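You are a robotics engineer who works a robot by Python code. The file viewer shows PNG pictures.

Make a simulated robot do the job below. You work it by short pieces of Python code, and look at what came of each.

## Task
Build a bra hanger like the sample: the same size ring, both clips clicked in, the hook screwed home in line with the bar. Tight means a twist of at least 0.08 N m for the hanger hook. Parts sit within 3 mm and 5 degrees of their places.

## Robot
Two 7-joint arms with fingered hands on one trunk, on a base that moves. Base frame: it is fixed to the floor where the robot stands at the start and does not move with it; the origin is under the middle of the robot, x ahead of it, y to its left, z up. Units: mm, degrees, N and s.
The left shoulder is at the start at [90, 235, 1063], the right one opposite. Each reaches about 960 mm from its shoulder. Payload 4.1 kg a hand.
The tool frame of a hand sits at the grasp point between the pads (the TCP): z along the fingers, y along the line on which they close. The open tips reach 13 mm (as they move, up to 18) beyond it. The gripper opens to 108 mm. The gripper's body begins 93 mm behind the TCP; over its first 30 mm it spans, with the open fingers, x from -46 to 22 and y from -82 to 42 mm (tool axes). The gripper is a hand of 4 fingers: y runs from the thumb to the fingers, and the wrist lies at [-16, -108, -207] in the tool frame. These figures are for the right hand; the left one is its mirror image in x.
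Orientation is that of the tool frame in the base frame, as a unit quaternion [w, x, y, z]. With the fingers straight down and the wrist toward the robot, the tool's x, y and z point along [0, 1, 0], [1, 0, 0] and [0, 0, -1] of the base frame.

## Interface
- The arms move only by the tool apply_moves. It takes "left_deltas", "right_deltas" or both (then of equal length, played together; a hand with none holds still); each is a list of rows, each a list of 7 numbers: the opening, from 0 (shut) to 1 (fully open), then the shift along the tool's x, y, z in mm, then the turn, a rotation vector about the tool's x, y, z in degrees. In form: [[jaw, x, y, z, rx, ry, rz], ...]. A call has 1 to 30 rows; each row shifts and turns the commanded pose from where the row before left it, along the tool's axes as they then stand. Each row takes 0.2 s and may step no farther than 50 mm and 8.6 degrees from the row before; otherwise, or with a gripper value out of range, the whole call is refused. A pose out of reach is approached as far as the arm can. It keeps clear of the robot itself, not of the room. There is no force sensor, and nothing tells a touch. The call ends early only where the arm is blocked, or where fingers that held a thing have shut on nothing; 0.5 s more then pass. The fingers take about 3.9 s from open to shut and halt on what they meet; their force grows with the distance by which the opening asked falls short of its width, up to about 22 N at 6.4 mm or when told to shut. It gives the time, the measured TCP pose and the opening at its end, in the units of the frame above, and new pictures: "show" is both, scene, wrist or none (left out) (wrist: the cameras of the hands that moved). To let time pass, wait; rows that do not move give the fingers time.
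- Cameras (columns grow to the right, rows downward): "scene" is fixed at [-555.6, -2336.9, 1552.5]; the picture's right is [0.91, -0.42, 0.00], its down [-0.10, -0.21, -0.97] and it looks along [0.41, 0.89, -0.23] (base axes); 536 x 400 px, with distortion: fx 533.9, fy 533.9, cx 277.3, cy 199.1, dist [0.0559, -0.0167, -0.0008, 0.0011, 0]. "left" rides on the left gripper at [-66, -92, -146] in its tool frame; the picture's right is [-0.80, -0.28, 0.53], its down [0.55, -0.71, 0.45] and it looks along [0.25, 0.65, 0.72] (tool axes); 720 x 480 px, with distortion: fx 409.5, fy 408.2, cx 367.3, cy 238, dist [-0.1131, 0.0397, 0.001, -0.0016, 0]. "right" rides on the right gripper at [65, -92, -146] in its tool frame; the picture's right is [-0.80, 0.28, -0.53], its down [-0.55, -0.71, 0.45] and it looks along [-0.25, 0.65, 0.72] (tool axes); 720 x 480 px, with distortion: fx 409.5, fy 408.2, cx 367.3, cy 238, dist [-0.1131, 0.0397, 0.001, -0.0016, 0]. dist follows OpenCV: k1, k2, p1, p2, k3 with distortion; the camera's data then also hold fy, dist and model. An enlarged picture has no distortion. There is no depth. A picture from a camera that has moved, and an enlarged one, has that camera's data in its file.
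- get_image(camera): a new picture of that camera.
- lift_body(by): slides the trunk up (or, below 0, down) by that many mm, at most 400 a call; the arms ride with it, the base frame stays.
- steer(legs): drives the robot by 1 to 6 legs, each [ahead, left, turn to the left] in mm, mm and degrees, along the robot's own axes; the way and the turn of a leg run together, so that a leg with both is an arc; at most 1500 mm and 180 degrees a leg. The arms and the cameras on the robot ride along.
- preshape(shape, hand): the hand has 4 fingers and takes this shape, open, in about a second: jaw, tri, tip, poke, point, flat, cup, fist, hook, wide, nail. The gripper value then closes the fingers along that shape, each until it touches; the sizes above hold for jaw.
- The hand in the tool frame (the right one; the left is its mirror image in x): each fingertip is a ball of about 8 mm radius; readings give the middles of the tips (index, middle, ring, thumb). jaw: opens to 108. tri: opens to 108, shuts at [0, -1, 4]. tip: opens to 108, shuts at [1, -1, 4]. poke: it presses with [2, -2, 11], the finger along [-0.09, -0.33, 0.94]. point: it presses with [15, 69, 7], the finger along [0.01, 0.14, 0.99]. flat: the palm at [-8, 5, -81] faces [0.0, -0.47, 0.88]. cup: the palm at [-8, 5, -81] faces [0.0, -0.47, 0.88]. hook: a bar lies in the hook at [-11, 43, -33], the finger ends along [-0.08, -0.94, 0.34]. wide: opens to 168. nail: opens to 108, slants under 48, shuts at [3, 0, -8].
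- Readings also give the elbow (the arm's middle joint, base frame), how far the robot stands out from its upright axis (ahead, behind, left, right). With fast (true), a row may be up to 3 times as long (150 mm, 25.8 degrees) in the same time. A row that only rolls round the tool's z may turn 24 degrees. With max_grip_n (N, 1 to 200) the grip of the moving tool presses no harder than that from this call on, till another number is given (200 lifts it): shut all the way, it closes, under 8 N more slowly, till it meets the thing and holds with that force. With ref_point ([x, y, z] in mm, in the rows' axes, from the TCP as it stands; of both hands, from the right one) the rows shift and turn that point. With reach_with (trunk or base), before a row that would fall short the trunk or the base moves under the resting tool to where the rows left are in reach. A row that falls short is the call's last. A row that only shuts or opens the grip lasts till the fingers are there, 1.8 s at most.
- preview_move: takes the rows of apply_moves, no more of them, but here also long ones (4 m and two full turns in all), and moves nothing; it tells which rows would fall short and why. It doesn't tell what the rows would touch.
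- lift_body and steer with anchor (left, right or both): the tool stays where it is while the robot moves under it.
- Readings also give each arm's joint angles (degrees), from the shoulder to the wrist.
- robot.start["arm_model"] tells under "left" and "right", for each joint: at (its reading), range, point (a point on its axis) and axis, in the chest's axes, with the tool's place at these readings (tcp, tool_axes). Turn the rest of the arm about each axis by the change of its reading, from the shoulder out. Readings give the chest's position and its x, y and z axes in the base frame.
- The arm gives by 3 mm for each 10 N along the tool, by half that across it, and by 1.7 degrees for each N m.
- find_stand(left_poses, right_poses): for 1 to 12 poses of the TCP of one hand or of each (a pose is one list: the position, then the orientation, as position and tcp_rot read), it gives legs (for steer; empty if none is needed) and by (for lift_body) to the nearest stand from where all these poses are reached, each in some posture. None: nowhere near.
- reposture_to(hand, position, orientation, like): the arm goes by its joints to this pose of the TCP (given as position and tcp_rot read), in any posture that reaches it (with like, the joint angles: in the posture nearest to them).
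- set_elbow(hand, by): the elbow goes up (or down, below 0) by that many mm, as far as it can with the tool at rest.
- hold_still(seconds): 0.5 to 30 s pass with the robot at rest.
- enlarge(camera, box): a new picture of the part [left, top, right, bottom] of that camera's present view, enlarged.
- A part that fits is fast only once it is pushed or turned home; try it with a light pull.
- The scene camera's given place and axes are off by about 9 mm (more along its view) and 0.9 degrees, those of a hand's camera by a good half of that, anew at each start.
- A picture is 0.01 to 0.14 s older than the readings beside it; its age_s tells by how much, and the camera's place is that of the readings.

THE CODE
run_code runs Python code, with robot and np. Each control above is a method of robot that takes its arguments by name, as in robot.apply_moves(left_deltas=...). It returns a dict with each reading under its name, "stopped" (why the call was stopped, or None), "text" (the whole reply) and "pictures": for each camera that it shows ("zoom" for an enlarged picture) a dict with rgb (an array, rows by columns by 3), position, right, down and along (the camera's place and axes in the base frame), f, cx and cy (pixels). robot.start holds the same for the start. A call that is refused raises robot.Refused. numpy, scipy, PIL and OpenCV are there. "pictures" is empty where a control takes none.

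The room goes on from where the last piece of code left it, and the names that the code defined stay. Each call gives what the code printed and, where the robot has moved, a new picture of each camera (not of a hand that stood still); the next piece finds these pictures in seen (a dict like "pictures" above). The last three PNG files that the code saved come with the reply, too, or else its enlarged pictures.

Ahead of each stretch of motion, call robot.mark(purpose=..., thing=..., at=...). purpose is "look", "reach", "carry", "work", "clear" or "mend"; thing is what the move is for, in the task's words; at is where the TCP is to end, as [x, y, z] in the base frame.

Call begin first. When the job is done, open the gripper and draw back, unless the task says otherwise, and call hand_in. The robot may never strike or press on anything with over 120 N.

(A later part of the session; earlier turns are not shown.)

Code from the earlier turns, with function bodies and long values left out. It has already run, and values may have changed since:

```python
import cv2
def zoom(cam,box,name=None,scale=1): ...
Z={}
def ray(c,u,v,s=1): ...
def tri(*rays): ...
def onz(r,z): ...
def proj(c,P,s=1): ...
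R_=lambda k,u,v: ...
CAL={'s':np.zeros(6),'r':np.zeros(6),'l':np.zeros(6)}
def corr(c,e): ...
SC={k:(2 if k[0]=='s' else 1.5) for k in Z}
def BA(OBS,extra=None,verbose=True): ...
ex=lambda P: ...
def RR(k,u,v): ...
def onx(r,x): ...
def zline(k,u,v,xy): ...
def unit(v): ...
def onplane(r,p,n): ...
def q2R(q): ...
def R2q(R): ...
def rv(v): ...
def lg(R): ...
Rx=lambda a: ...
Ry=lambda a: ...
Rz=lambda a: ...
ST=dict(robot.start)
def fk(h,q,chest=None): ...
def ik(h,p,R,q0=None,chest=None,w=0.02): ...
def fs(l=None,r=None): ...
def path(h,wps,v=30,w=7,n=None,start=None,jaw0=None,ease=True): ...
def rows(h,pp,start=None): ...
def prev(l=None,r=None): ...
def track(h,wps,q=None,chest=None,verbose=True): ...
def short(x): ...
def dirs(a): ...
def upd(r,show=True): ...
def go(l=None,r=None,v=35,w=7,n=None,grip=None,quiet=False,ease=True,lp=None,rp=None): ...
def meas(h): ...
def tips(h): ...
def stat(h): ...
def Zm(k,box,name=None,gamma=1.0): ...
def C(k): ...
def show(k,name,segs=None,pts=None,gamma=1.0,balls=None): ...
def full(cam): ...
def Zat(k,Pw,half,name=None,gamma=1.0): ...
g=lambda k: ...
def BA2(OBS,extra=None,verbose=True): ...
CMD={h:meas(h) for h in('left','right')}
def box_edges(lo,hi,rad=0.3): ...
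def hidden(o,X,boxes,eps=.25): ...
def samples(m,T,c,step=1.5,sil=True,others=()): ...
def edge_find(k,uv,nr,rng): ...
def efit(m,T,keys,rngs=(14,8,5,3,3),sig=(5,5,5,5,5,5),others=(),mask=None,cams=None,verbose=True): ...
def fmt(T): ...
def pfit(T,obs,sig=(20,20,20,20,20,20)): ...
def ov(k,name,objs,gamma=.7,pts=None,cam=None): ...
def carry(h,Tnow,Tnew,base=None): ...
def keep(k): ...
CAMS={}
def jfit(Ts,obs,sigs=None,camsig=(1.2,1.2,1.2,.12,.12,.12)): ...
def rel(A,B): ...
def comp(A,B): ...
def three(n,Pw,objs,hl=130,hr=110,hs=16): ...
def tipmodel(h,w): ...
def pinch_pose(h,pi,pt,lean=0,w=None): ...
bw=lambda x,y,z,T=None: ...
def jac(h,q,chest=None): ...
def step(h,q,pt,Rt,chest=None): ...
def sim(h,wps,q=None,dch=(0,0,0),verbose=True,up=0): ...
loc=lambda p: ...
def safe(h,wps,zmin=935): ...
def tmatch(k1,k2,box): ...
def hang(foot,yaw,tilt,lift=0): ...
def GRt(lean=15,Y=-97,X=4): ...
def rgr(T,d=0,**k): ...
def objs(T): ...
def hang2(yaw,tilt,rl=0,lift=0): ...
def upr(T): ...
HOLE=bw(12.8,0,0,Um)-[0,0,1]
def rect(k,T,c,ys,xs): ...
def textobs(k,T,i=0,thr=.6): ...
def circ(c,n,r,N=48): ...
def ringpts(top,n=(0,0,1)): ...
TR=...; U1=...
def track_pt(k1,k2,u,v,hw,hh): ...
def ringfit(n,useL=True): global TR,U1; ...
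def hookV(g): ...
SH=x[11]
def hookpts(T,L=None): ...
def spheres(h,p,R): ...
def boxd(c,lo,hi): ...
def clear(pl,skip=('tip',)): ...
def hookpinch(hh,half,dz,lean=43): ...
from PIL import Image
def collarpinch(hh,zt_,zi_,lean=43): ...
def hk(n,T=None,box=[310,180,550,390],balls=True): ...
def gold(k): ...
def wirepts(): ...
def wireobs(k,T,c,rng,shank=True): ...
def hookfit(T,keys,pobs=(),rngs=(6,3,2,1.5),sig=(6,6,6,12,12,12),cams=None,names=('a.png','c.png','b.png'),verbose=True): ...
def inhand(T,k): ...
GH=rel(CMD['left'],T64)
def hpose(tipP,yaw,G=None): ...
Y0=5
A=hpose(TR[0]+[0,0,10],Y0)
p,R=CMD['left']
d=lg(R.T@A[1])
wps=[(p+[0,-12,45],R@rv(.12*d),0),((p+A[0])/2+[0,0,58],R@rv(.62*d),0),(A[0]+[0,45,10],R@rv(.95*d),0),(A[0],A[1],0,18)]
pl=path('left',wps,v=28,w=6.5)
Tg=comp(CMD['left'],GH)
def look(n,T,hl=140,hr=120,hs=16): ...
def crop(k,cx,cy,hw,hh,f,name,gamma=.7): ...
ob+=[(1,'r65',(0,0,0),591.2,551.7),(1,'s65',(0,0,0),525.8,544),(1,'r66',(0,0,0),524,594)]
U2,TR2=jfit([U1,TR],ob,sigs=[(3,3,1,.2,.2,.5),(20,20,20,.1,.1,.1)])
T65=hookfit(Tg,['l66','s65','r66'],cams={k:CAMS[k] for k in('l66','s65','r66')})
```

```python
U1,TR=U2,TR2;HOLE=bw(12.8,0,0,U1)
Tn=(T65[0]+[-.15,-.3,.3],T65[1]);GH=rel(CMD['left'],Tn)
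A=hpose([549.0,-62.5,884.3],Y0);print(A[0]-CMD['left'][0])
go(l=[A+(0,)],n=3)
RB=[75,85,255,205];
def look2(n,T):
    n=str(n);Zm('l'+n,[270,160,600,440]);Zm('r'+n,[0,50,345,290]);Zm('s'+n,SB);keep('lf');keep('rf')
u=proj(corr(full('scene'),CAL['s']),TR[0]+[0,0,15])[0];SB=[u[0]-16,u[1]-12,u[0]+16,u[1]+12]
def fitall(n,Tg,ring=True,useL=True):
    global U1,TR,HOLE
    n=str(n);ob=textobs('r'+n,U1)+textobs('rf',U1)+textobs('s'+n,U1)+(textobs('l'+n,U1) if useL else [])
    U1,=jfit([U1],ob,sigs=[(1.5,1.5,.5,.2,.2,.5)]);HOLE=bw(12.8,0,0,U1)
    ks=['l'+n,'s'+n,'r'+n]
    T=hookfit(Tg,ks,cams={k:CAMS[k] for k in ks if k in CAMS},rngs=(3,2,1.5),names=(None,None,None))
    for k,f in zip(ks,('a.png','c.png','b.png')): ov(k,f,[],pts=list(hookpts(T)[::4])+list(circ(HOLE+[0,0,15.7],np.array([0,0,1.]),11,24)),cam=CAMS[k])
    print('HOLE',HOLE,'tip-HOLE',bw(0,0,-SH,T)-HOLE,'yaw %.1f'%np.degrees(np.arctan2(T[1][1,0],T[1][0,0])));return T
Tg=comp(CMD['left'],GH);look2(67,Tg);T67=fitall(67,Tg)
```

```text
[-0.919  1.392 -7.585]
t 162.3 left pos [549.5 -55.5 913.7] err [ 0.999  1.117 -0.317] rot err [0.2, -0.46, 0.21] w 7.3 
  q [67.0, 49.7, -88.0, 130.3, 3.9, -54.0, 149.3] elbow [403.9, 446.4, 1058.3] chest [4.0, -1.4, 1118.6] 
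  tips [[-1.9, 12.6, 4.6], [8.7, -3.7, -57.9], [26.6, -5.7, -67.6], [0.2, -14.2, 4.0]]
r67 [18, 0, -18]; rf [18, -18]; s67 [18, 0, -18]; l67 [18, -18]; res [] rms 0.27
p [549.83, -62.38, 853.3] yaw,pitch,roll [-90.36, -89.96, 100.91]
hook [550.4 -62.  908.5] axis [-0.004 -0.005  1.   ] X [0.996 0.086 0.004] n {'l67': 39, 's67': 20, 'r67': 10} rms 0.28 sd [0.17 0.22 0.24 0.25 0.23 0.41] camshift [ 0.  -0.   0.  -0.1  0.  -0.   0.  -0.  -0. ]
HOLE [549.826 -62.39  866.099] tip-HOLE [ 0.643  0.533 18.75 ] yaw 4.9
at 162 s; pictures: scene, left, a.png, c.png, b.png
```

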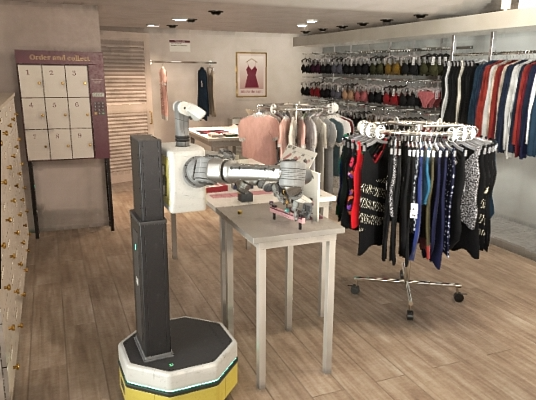

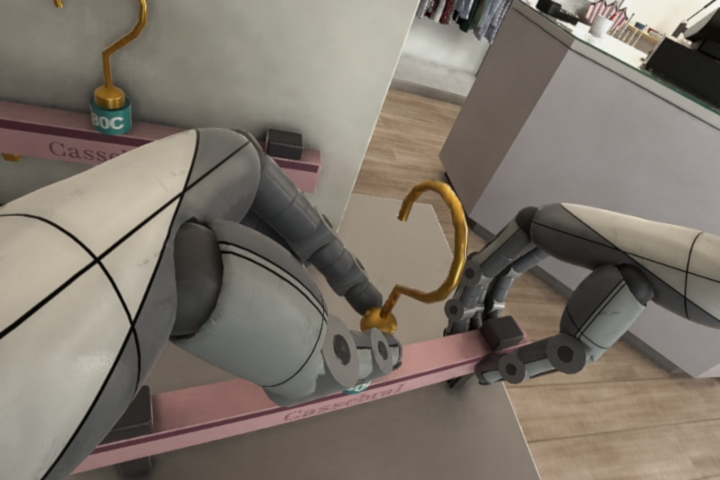

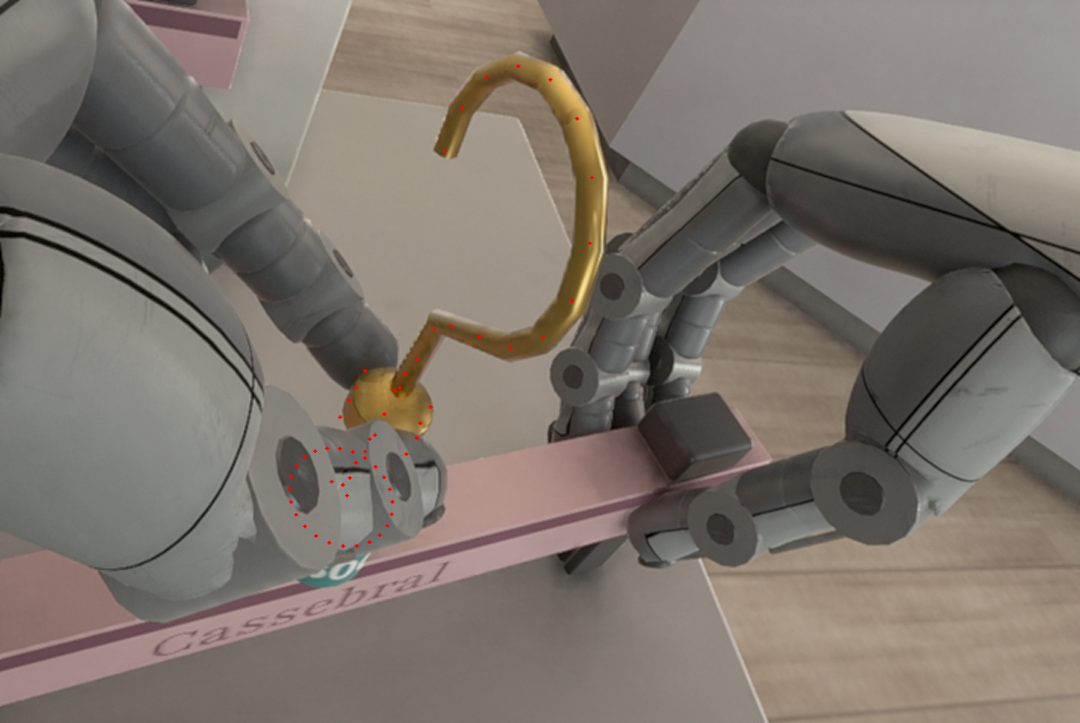

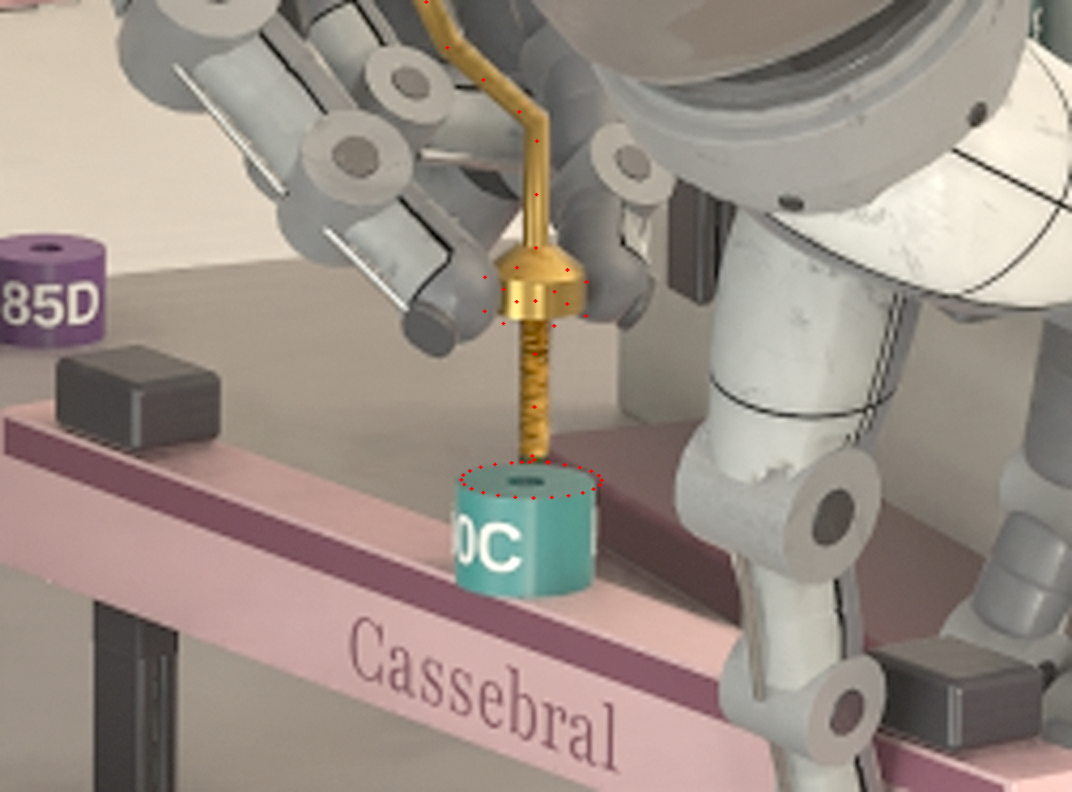

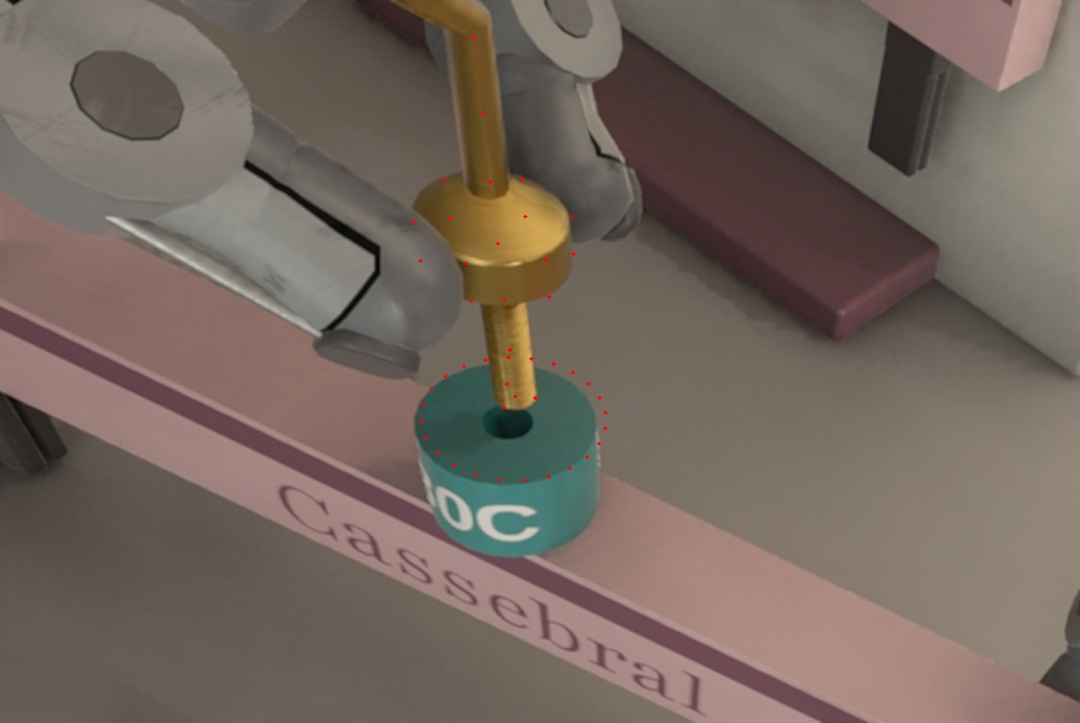

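```python
p,R=CMD['left'];d=np.array([-1.5,-.3,-1.8])
go(lp=[(p+d,R,0)])
Tg=(T67[0]+d,T67[1]);look2(68,Tg);T68=fitall(68,Tg)
def close(n,name='a.png'):
    n=str(n);P=HOLE+[0,0,15];a=proj(CAMS['r'+n],P,1.5)[0].astype(int);b=proj(CAMS['s'+n],P,2)[0].astype(int)
    Image.fromarray(np.hstack([crop('r'+n,a[0],a[1],130,160,2,None),crop('s'+n,b[0],b[1],130,160,2,None)])).save(name)
close(68)
```

```text
t 163.0 left pos [548.9 -55.1 913.1] err [1.899 1.817 0.883] rot err [0.19, -0.31, 0.14] w 7.3 
  q [66.8, 49.5, -88.0, 130.4, 3.7, -54.2, 149.4] elbow [405.4, 445.6, 1053.7] chest [3.9, -1.3, 1118.6] 
  tips [[-1.9, 12.6, 4.6], [8.7, -3.7, -57.9], [26.6, -5.7, -67.6], [0.2, -14.2, 4.0]]
r68 [18, 0, -18]; rf [18, -18]; s68 [18, 0, -18]; l68 [18, -18]; res [] rms 0.23
p [550.03, -61.94, 853.25] yaw,pitch,roll [-138.47, -89.99, 149.08]
hook [549.3 -62.2 907.1] axis [-0.003 -0.007  1.   ] X [0.996 0.085 0.004] n {'l68': 39, 's68': 20, 'r68': 11} rms 0.33 sd [0.17 0.22 0.24 0.25 0.23 0.42] camshift [ 0.  -0.   0.  -0.1  0.  -0.1  0.  -0.   0. ]
HOLE [550.03  -61.946 866.051] tip-HOLE [-0.687 -0.049 17.433] yaw 4.9
at 163 s; pictures: scene, c.png, b.png, a.png
```

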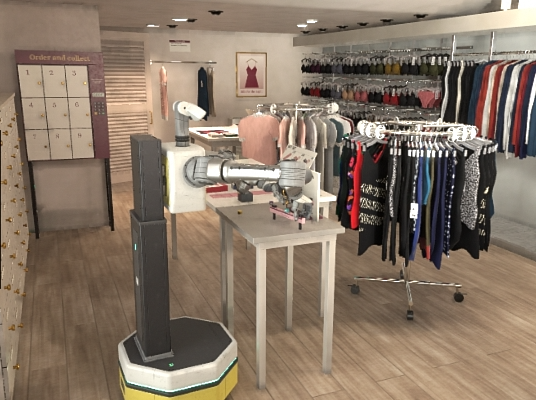

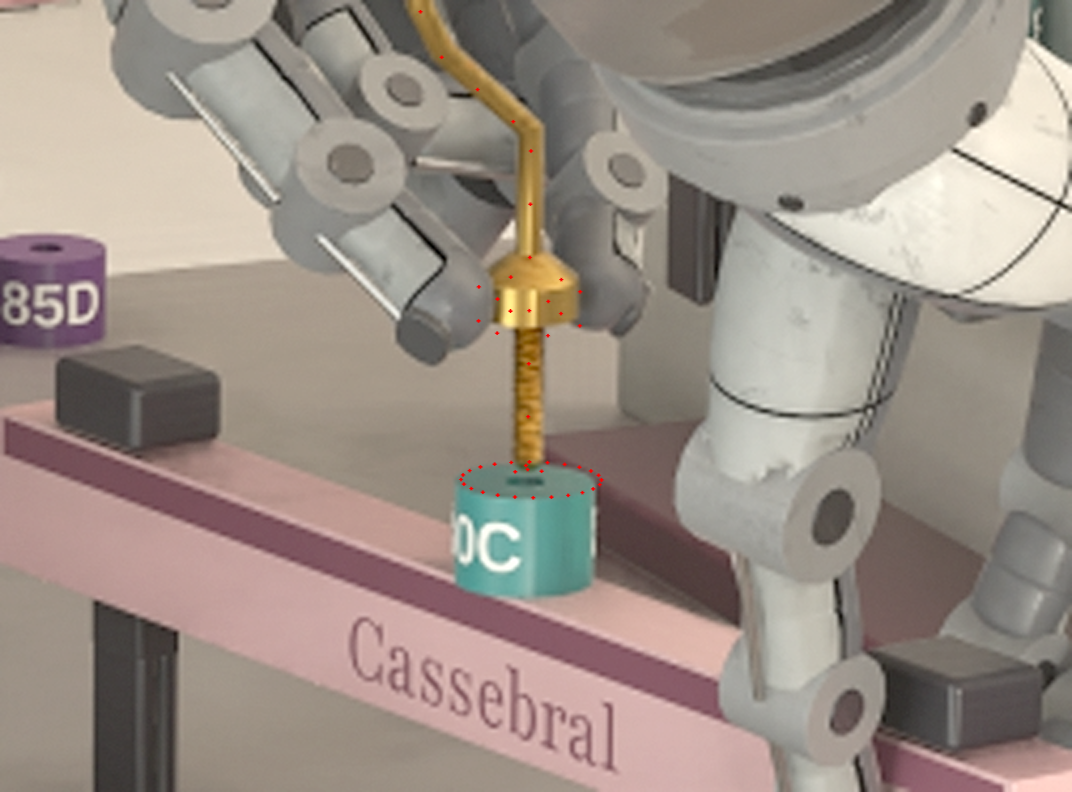

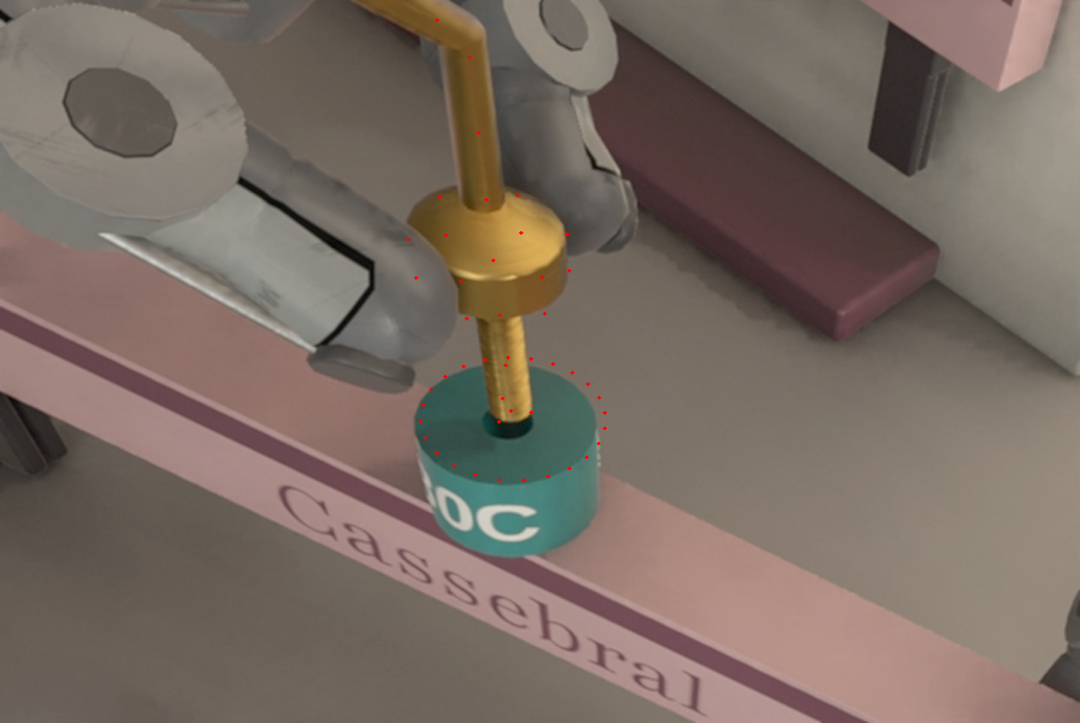

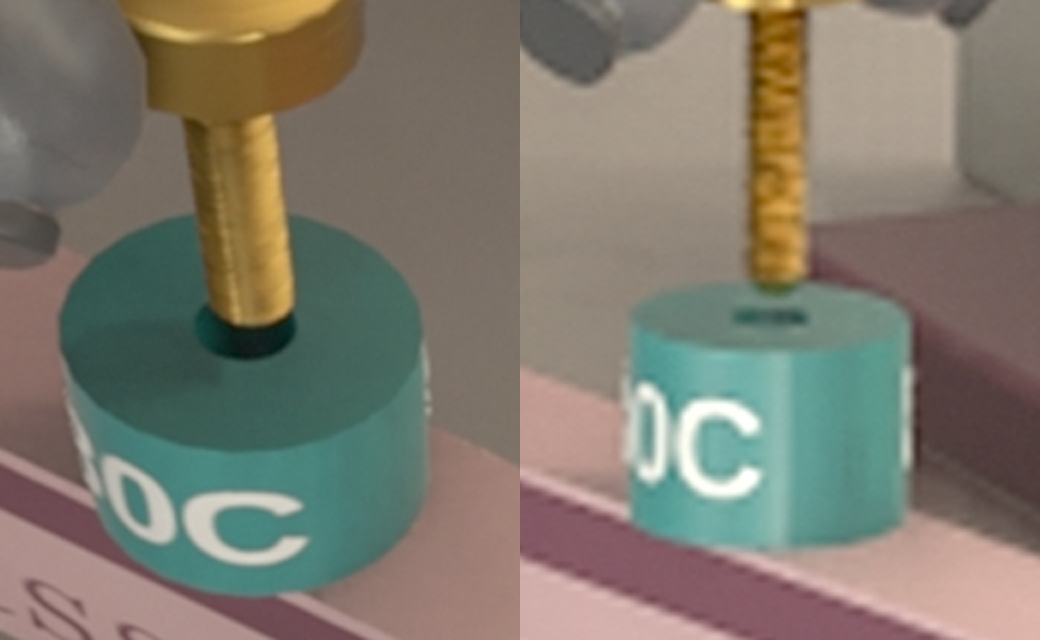

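```python
p,R=CMD['left'];d=np.array([-.3,0,-5])
go(lp=[(p+d*[1,1,.4],R,0),(p+d,R,0)])
Tg=(T68[0]+d,T68[1]);look2(69,Tg);T69=fitall(69,Tg);close(69)
```

```text
t 163.9 left pos [548.8 -55.4 908.5] err [2.099 1.517 1.283] rot err [0.19, -0.31, 0.14] w 7.3 
  q [66.1, 49.3, -88.0, 130.0, 3.1, -54.0, 149.3] elbow [401.5, 445.8, 1051.9] chest [4.0, -1.3, 1118.6] 
  tips [[-1.9, 12.6, 4.6], [8.7, -3.7, -57.9], [26.6, -5.7, -67.6], [0.2, -14.2, 4.0]]
r69 [18, 0, -18]; rf [18, -18]; s69 [18, 0, -18]; l69 [18, 0, -18]; res [] rms 0.24
p [550.02, -62.25, 853.3] yaw,pitch,roll [121.68, -89.98, -111.07]
hook [549.1 -62.3 902. ] axis [-0.002 -0.007  1.   ] X [0.996 0.086 0.003] n {'l69': 39, 's69': 22, 'r69': 16} rms 0.34 sd [0.17 0.21 0.19 0.24 0.2  0.39] camshift [ 0.  -0.   0.  -0.1  0.  -0.1  0.  -0.   0. ]
HOLE [550.019 -62.249 866.099] tip-HOLE [-0.836  0.08  12.252] yaw 5.0
at 164 s; pictures: scene, left, c.png, b.png, a.png
```

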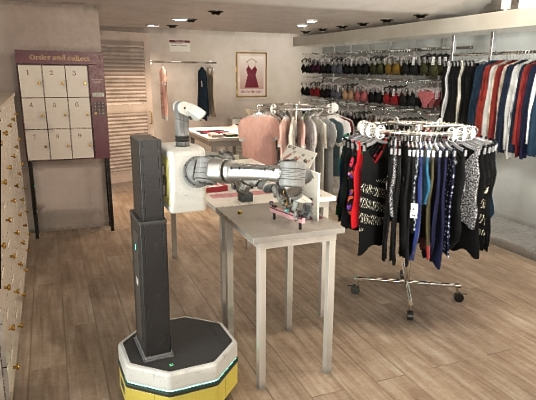

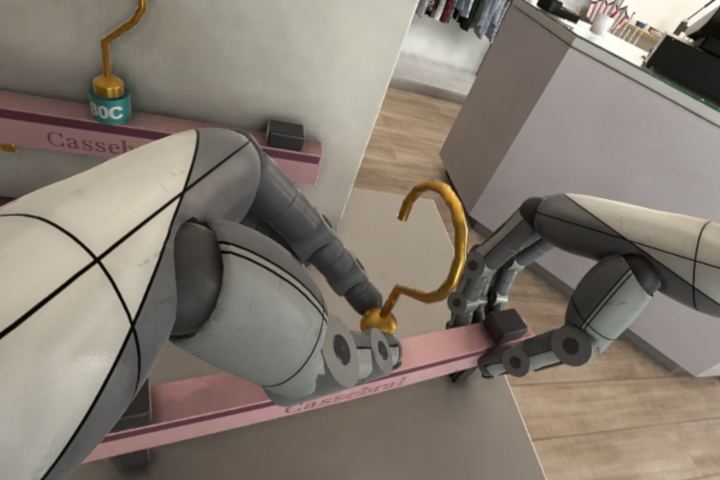

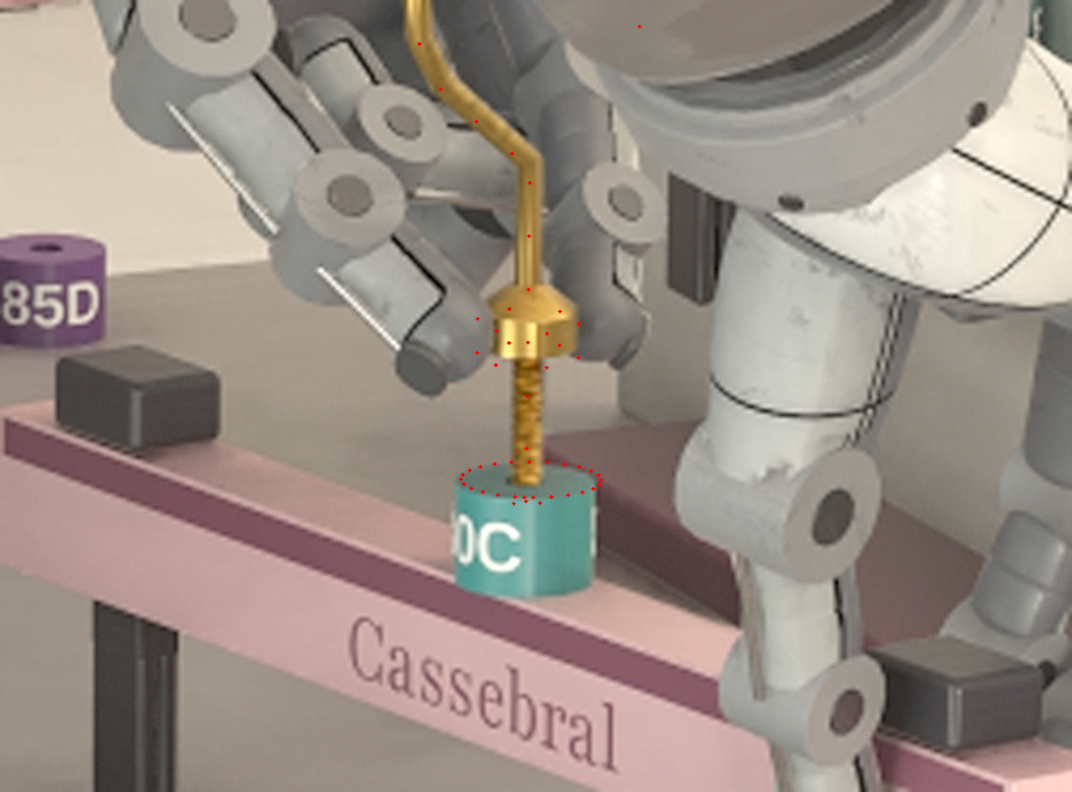

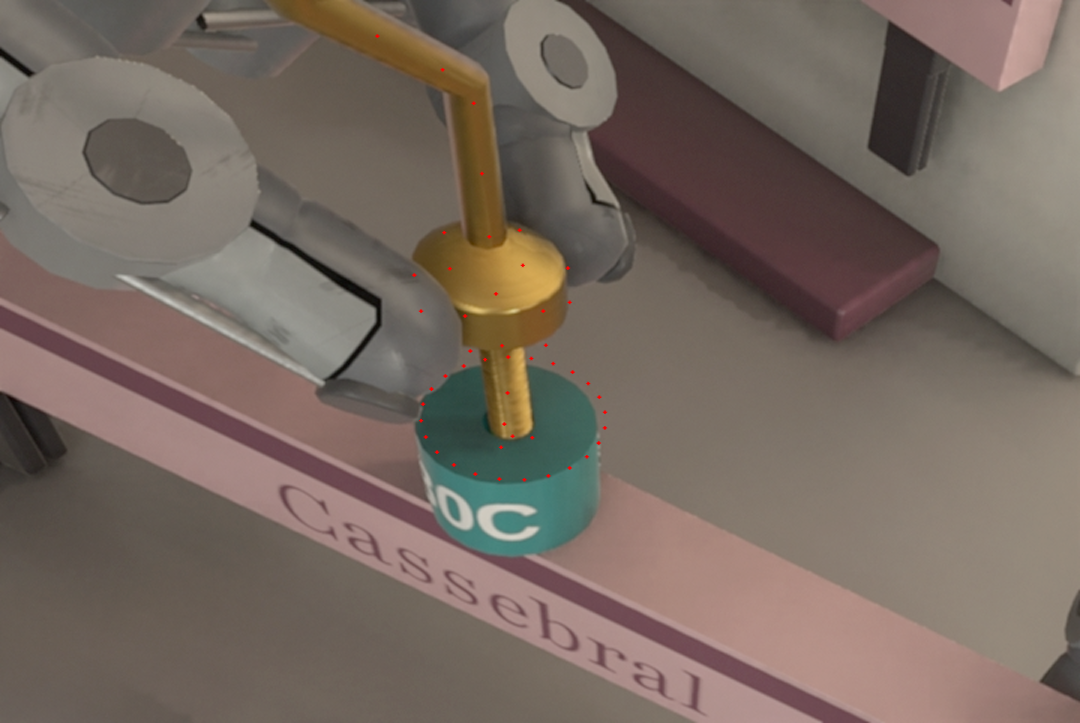

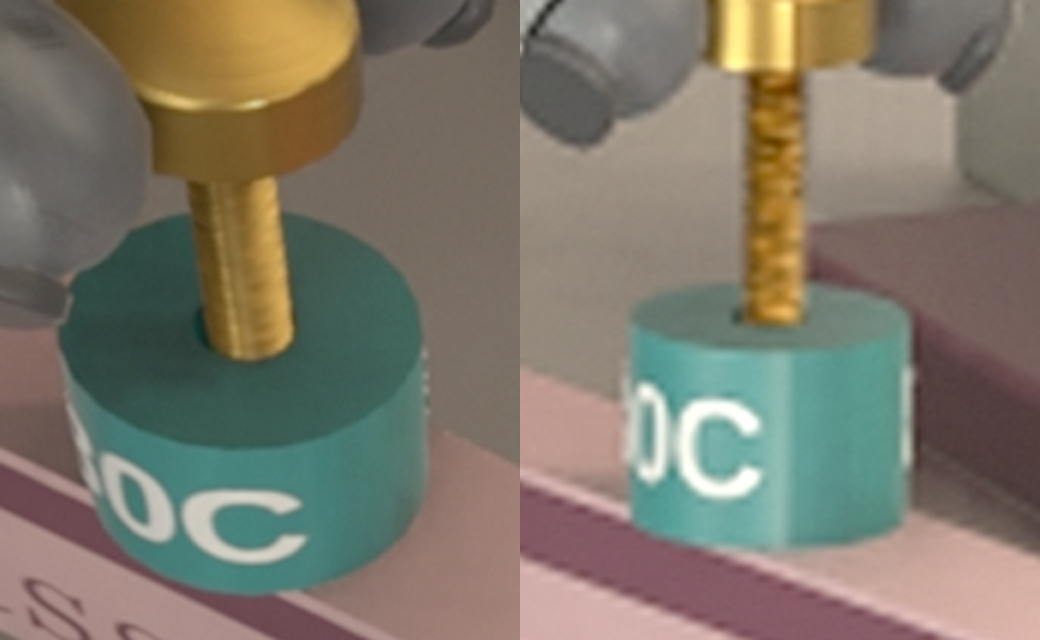

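```python
p,R=CMD['left'];d=np.array([.9,0,-13.4])
go(lp=[(p+[.5,0,-4],R,0),(p+[.9,0,-8.5],R,0),(p+[.9,0,-11.5],R,0),(p+d,R,0)])
Tg=(T69[0]+d,T69[1]);look2(70,Tg);T70=fitall(70,Tg);close(70);G70=inhand(T70,'l70');G69=inhand(T69,'l69')
```

```text
t 165.2 left pos [549.4 -56.  893.8] err [ 1.799  0.917 -0.017] rot err [0.19, -0.31, 0.14] w 7.3 
  q [64.3, 48.5, -88.1, 128.7, 1.4, -53.4, 149.0] elbow [398.2, 445.5, 1040.6] chest [4.0, -1.4, 1118.6] 
  tips [[-1.9, 12.6, 4.6], [8.7, -3.7, -57.9], [26.6, -5.7, -67.6], [0.2, -14.2, 4.0]]
r70 [18, 0, -18]; rf [18, 0, -18]; s70 [18, 0, -18]; l70 []; res [] rms 0.21
p [549.92, -62.43, 853.31] yaw,pitch,roll [114.36, -89.97, -103.75]
hook [548.8 -64.4 890. ] axis [-0.004 -0.013  1.   ] X [0.997 0.083 0.006] n {'l70': 39, 's70': 22, 'r70': 17} rms 0.21 sd [0.38 0.49 0.32 0.26 0.24 0.42] camshift [-0.4 -2.   1.  -0.1  0.  -0.   0.1 -0.   0. ]
HOLE [549.921 -62.42  866.115] tip-HOLE [-1.02  -1.692  0.199] yaw 4.8
  in hand [-0.1 -0.8  8. ] axis [-0.796 -0.013 -0.605] lean 52.8 X [-0.016  1.    -0.001]
  in hand [ 0.6 -0.3  9.4] axis [-0.793 -0.01  -0.609] lean 52.5 X [-0.012  1.    -0.002]
at 165 s; pictures: scene, left, c.png, b.png, a.png
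```

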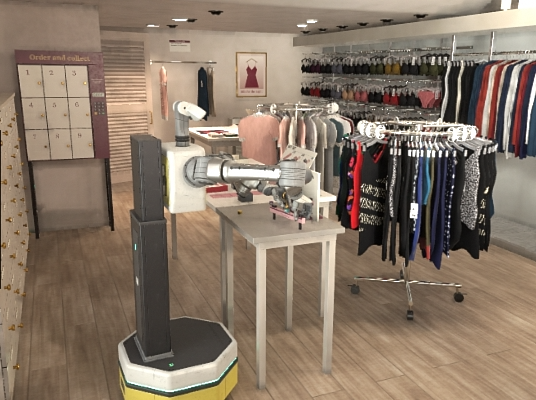

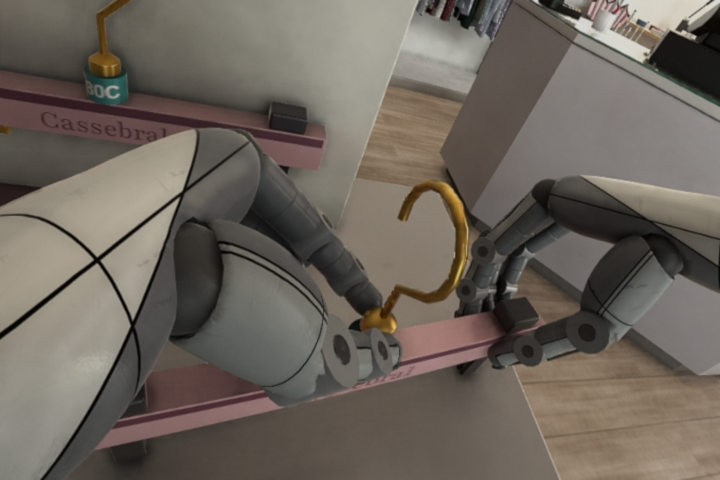

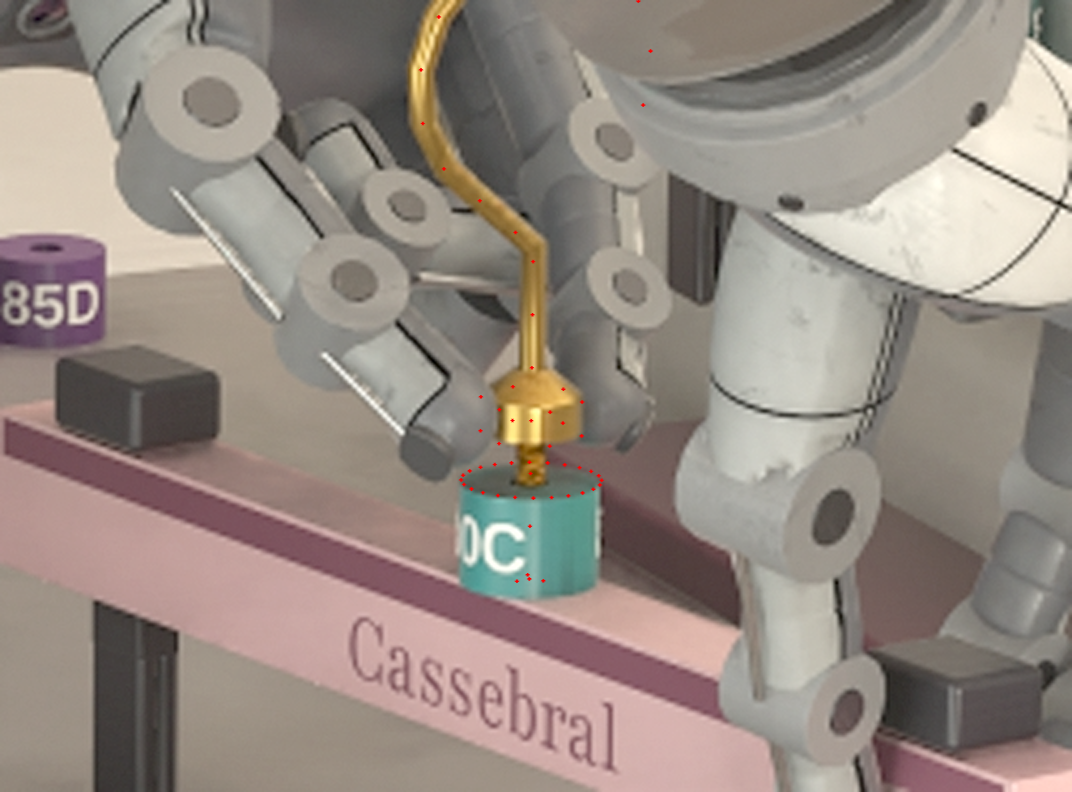

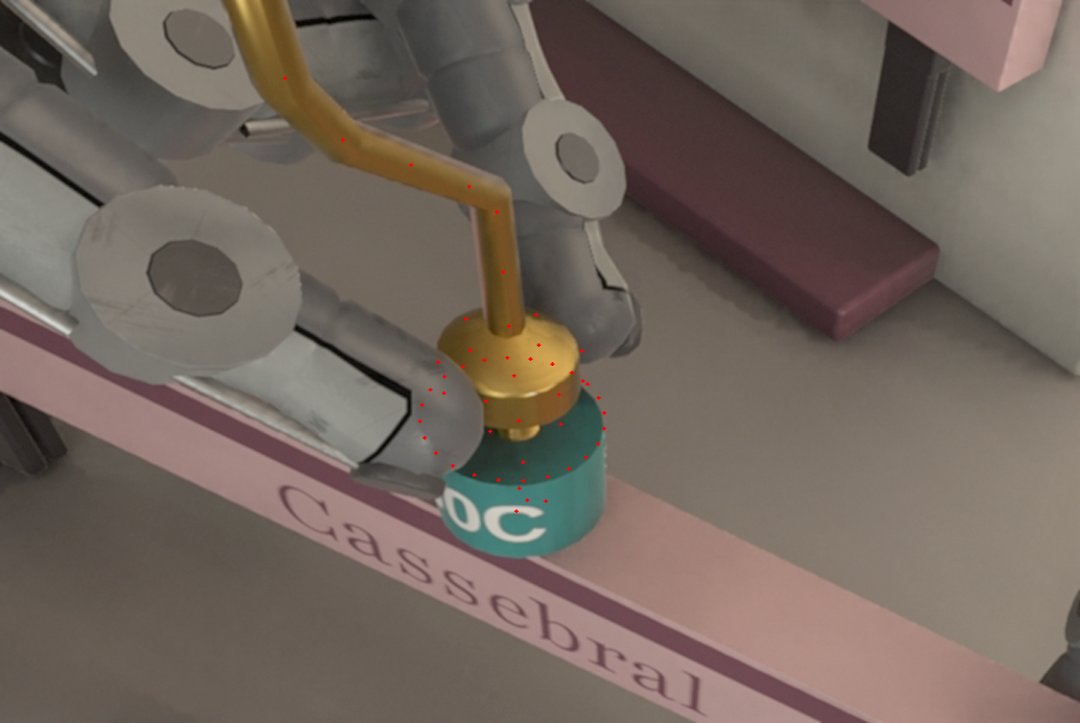

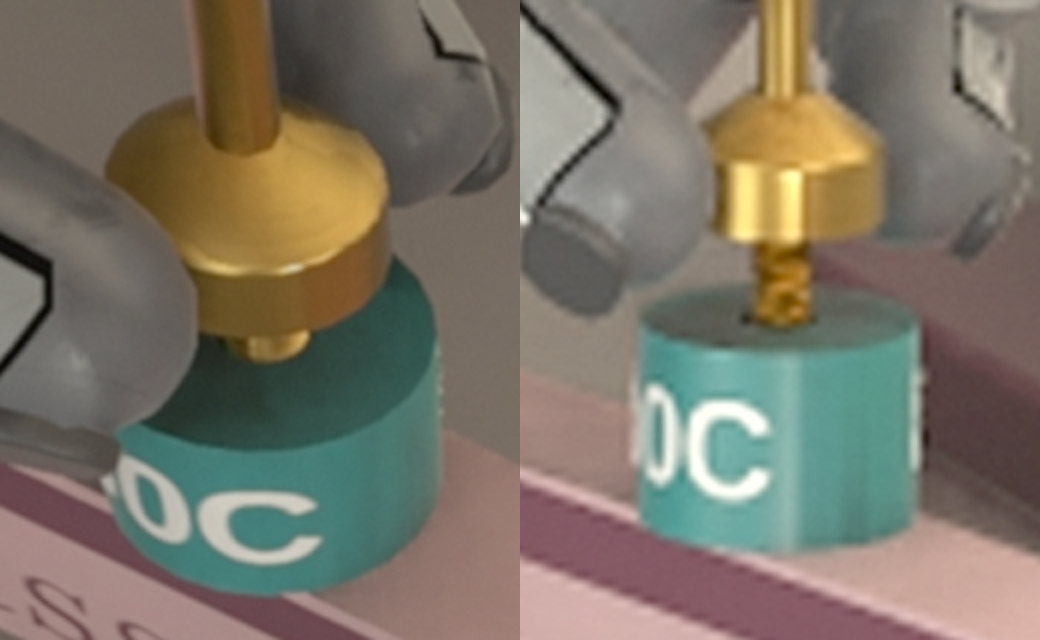

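```python
def tric(n,a,b):
    n=str(n);P=HOLE+[0,0,15];A=proj(CAMS['r'+n],P,1.5)[0].astype(int);B=proj(CAMS['s'+n],P,2)[0].astype(int)
    f=lambda A,a:(A[0]-130+(a[0]+.5)/2-.5,A[1]-160+(a[1]+.5)/2-.5)
    p,e=tri(ray(CAMS['r'+n],*f(A,a),1.5),ray(CAMS['s'+n],*f(B,(b[0]-520,b[1])),2));return p-HOLE,e
print('collar rim',tric(70,(246.5,183),(786,146)));print('ring',tric(70,(259,330),(779,317)))
print('69 ring',tric(69,(246,328),(771,317)))
print(np.abs(Z['l70']['rgb'][30:260,270:420].astype(float)-Z['l69']['rgb'][30:260,270:420]).mean())
for k in('l67','l68','l69','l70'):
    m=gold(k);m[:,:340]=0;m[:,640:]=0;m[450:]=0;yy,xx=np.nonzero(m[:300]);y2,x2=np.nonzero(m[370:]);print(k,xx.mean().round(1),yy.mean().round(1),len(xx),x2.mean().round(1),y2.mean().round(1),len(x2))
```

```text
collar rim (array([-0.799, -1.447, 29.615]), array([0.234, 0.234]))
ring (array([-0.956, -1.067, 15.759]), array([0.129, 0.129]))
69 ring (array([-1.228, -0.205, 15.531]), array([0.157, 0.157]))
14.999072463768115
l67 549.5 153.2 12149 389.4 30.7 4602
l68 549.5 153.4 12083 389.4 30.7 4585
l69 549.8 153.1 12108 390.0 30.7 4568
l70 551.3 152.8 12086 389.7 31.0 4569
at 165 s; pictures: none, as the robot has not moved
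```

```python
p,R=CMD['left'];d=np.array([.6,.9,-2.2])
go(lp=[(p+[.6,.9,-.3],R,0),(p+d,R,0)])
Tg=(T70[0]+d,T70[1]);look2(71,Tg);T71=fitall(71,Tg,useL=False);close(71)
def slip(*ks):
    for k in ks:
        m=gold(k);m[:,:340]=0;m[:,640:]=0;m[450:]=0;yy,xx=np.nonzero(m[:300]);y2,x2=np.nonzero(m[370:]);print(k,xx.mean().round(1),yy.mean().round(1),len(xx),x2.mean().round(1),y2.mean().round(1),len(x2))
slip('l70','l71')
```

```text
t 166.1 left pos [550.5 -53.5 892.4] err [2.299 2.517 0.783] rot err [0.19, -0.31, 0.14] w 7.3 
  q [64.5, 48.7, -88.9, 128.3, 0.7, -52.9, 149.8] elbow [400.8, 444.6, 1039.3] chest [3.8, -1.1, 1119.4] 
  tips [[-1.9, 12.6, 4.6], [8.7, -3.7, -57.9], [26.6, -5.7, -67.6], [0.2, -14.2, 4.0]]
r71 [18, 0, -18]; rf [18, 0, -18]; s71 [18, 0, -18]; res [] rms 0.21
p [549.97, -62.53, 853.33] yaw,pitch,roll [109.38, -89.95, -98.72]
hook [549.7 -63.3 888.1] axis [-0.007 -0.007  1.   ] X [0.997 0.081 0.007] n {'l71': 39, 's71': 21, 'r71': 17} rms 0.19 sd [0.42 0.52 0.32 0.26 0.27 0.43] camshift [-1.1 -2.2  1.  -0.1  0.  -0.   0.1 -0.   0. ]
HOLE [549.969 -62.517 866.133] tip-HOLE [-0.145 -0.654 -1.681] yaw 4.7
l70 551.3 152.8 12086 389.7 31.0 4569
l71 549.8 152.8 11986 389.7 31.0 4584
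at 166 s; pictures: scene, c.png, b.png, a.png
```

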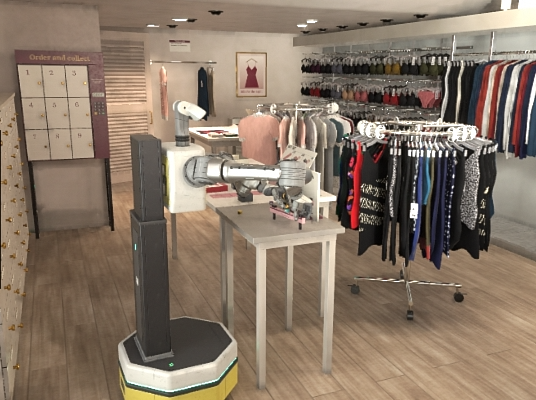

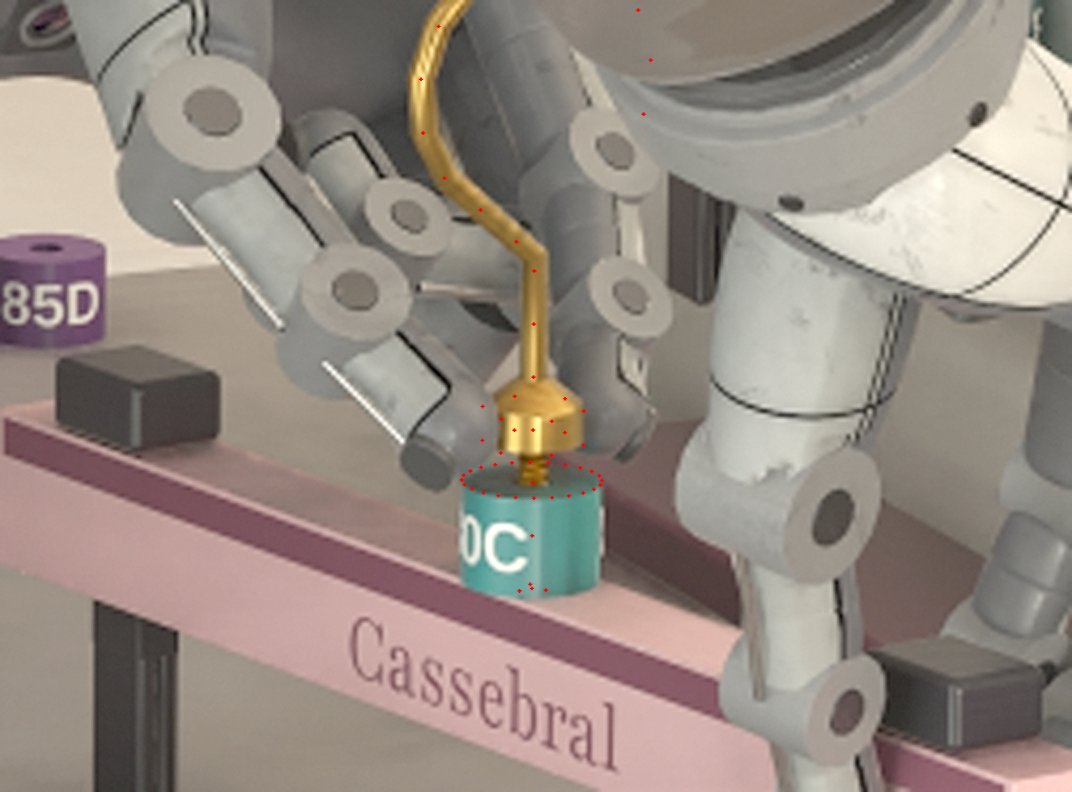

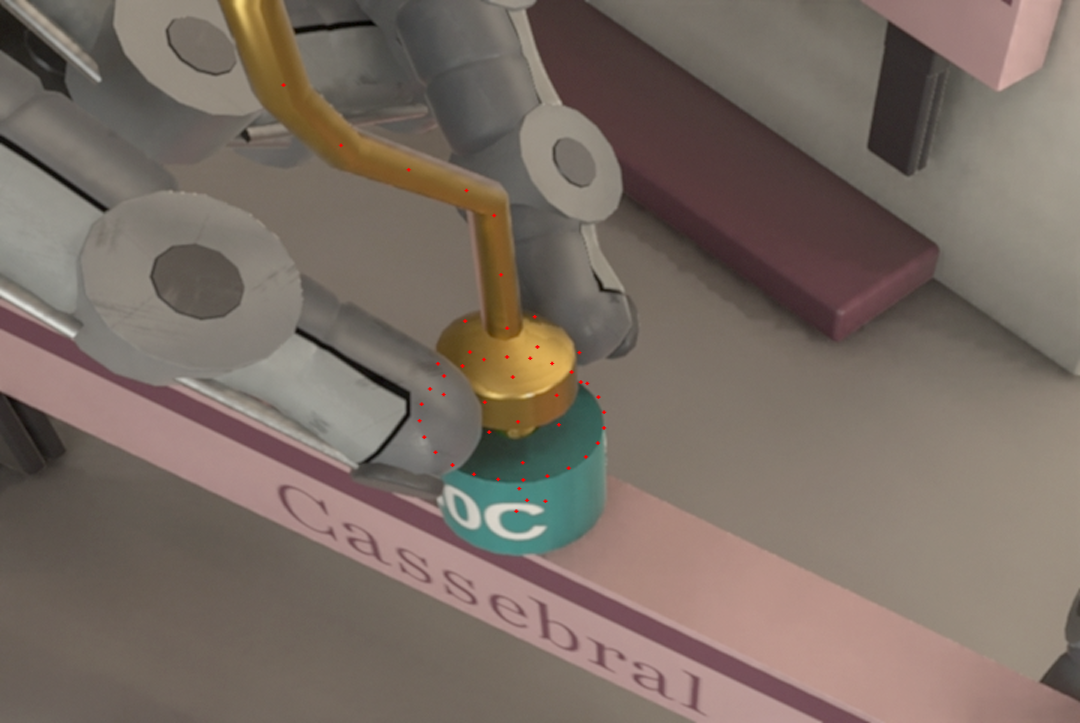

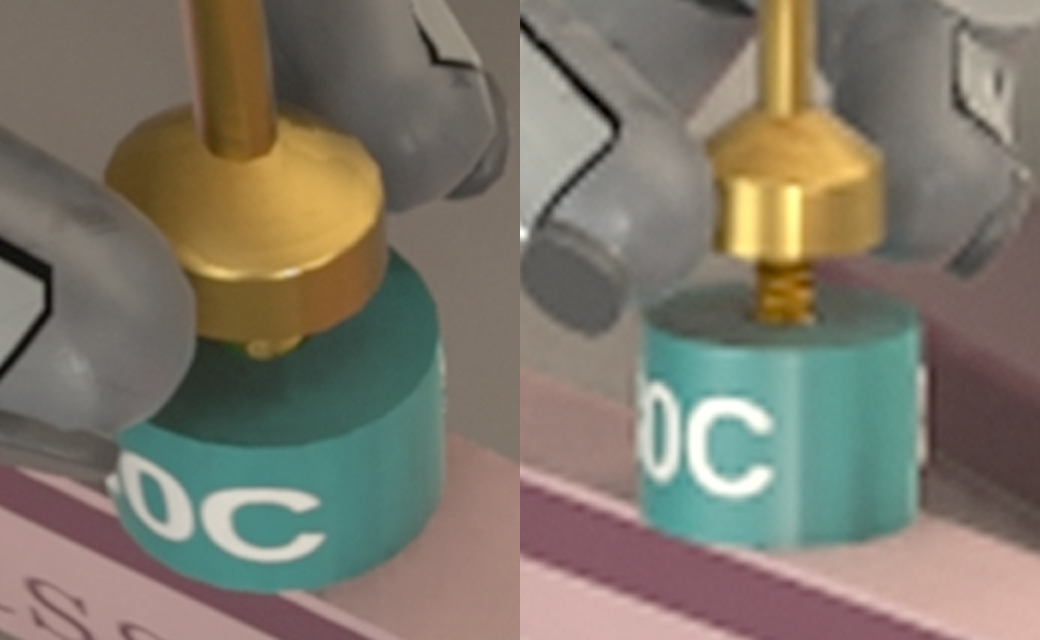

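```python
p,R=CMD['left'];d=np.array([0,0,-2.0])
robot.mark(purpose='work',thing='hanger hook',at=[float(x) for x in p+d])
go(lp=[(p+d,R,0)])
Tg=(T71[0]+d,T71[1]);look2(72,Tg);T72=fitall(72,Tg,useL=False);close(72);slip('l71','l72')
def trk(a,b):
    a,b=str(a),str(b)
    for nm,k,u,v,hw,hh in(('collar s','s',540,415,38,38),('thumb s','s',355,290,50,50),('ring s','s',530,550,60,35),('collar r','r',520,350,50,50),('ring r','r',520,520,70,30),('text r','r',480,600,120,50)):
        x=track_pt(k+a,k+b,u,v,hw,hh);print(nm,round(x[0]-u,1),round(x[1]-v,1),round(x[2],2),end='; ')
    print()
trk(70,71);trk(71,72)
```

```text
t 166.8 left pos [550.  -54.7 891.6] err [1.799 1.317 1.983] rot err [0.19, -0.31, 0.14] w 7.3 
  q [64.3, 48.6, -88.8, 128.1, 0.5, -52.8, 149.7] elbow [398.3, 441.0, 1040.0] chest [3.8, -1.1, 1119.4] 
  tips [[-1.9, 12.6, 4.6], [8.7, -3.7, -57.9], [26.6, -5.7, -67.6], [0.2, -14.2, 4.0]]
r72 [18, 0, -18]; rf [18, 0, -18]; s72 [18, 0, -18]; res [] rms 0.20
p [549.99, -62.49, 853.36] yaw,pitch,roll [109.23, -89.95, -98.57]
hook [550.  -63.2 886.2] axis [-0.009 -0.006  1.   ] X [0.996 0.085 0.01 ] n {'l72': 39, 's72': 22, 'r72': 18} rms 0.18 sd [0.4  0.48 0.3  0.25 0.27 0.42] camshift [ 0.2 -2.9  1.2 -0.1  0.  -0.   0.1 -0.   0. ]
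HOLE [549.985 -62.483 866.161] tip-HOLE [ 0.207 -0.585 -3.648] yaw 4.9
l71 549.8 152.8 11986 389.7 31.0 4584
l72 549.8 153.1 11903 389.5 31.0 4614
collar s 2.0 10.0 0.98; thumb s 2.0 10.0 0.98; ring s 2.0 0.0 0.99; collar r -3.0 1.5 0.99; ring r 0.0 -3.0 0.99; text r 0.0 0.0 0.99; 
collar s 0.0 12.0 0.99; thumb s 0.0 12.0 0.98; ring s 0.0 0.0 0.98; collar r 3.0 10.5 1.0; ring r 0.0 -1.5 0.99; text r 0.0 0.0 1.0;
at 167 s; pictures: scene, c.png, b.png, a.png
```

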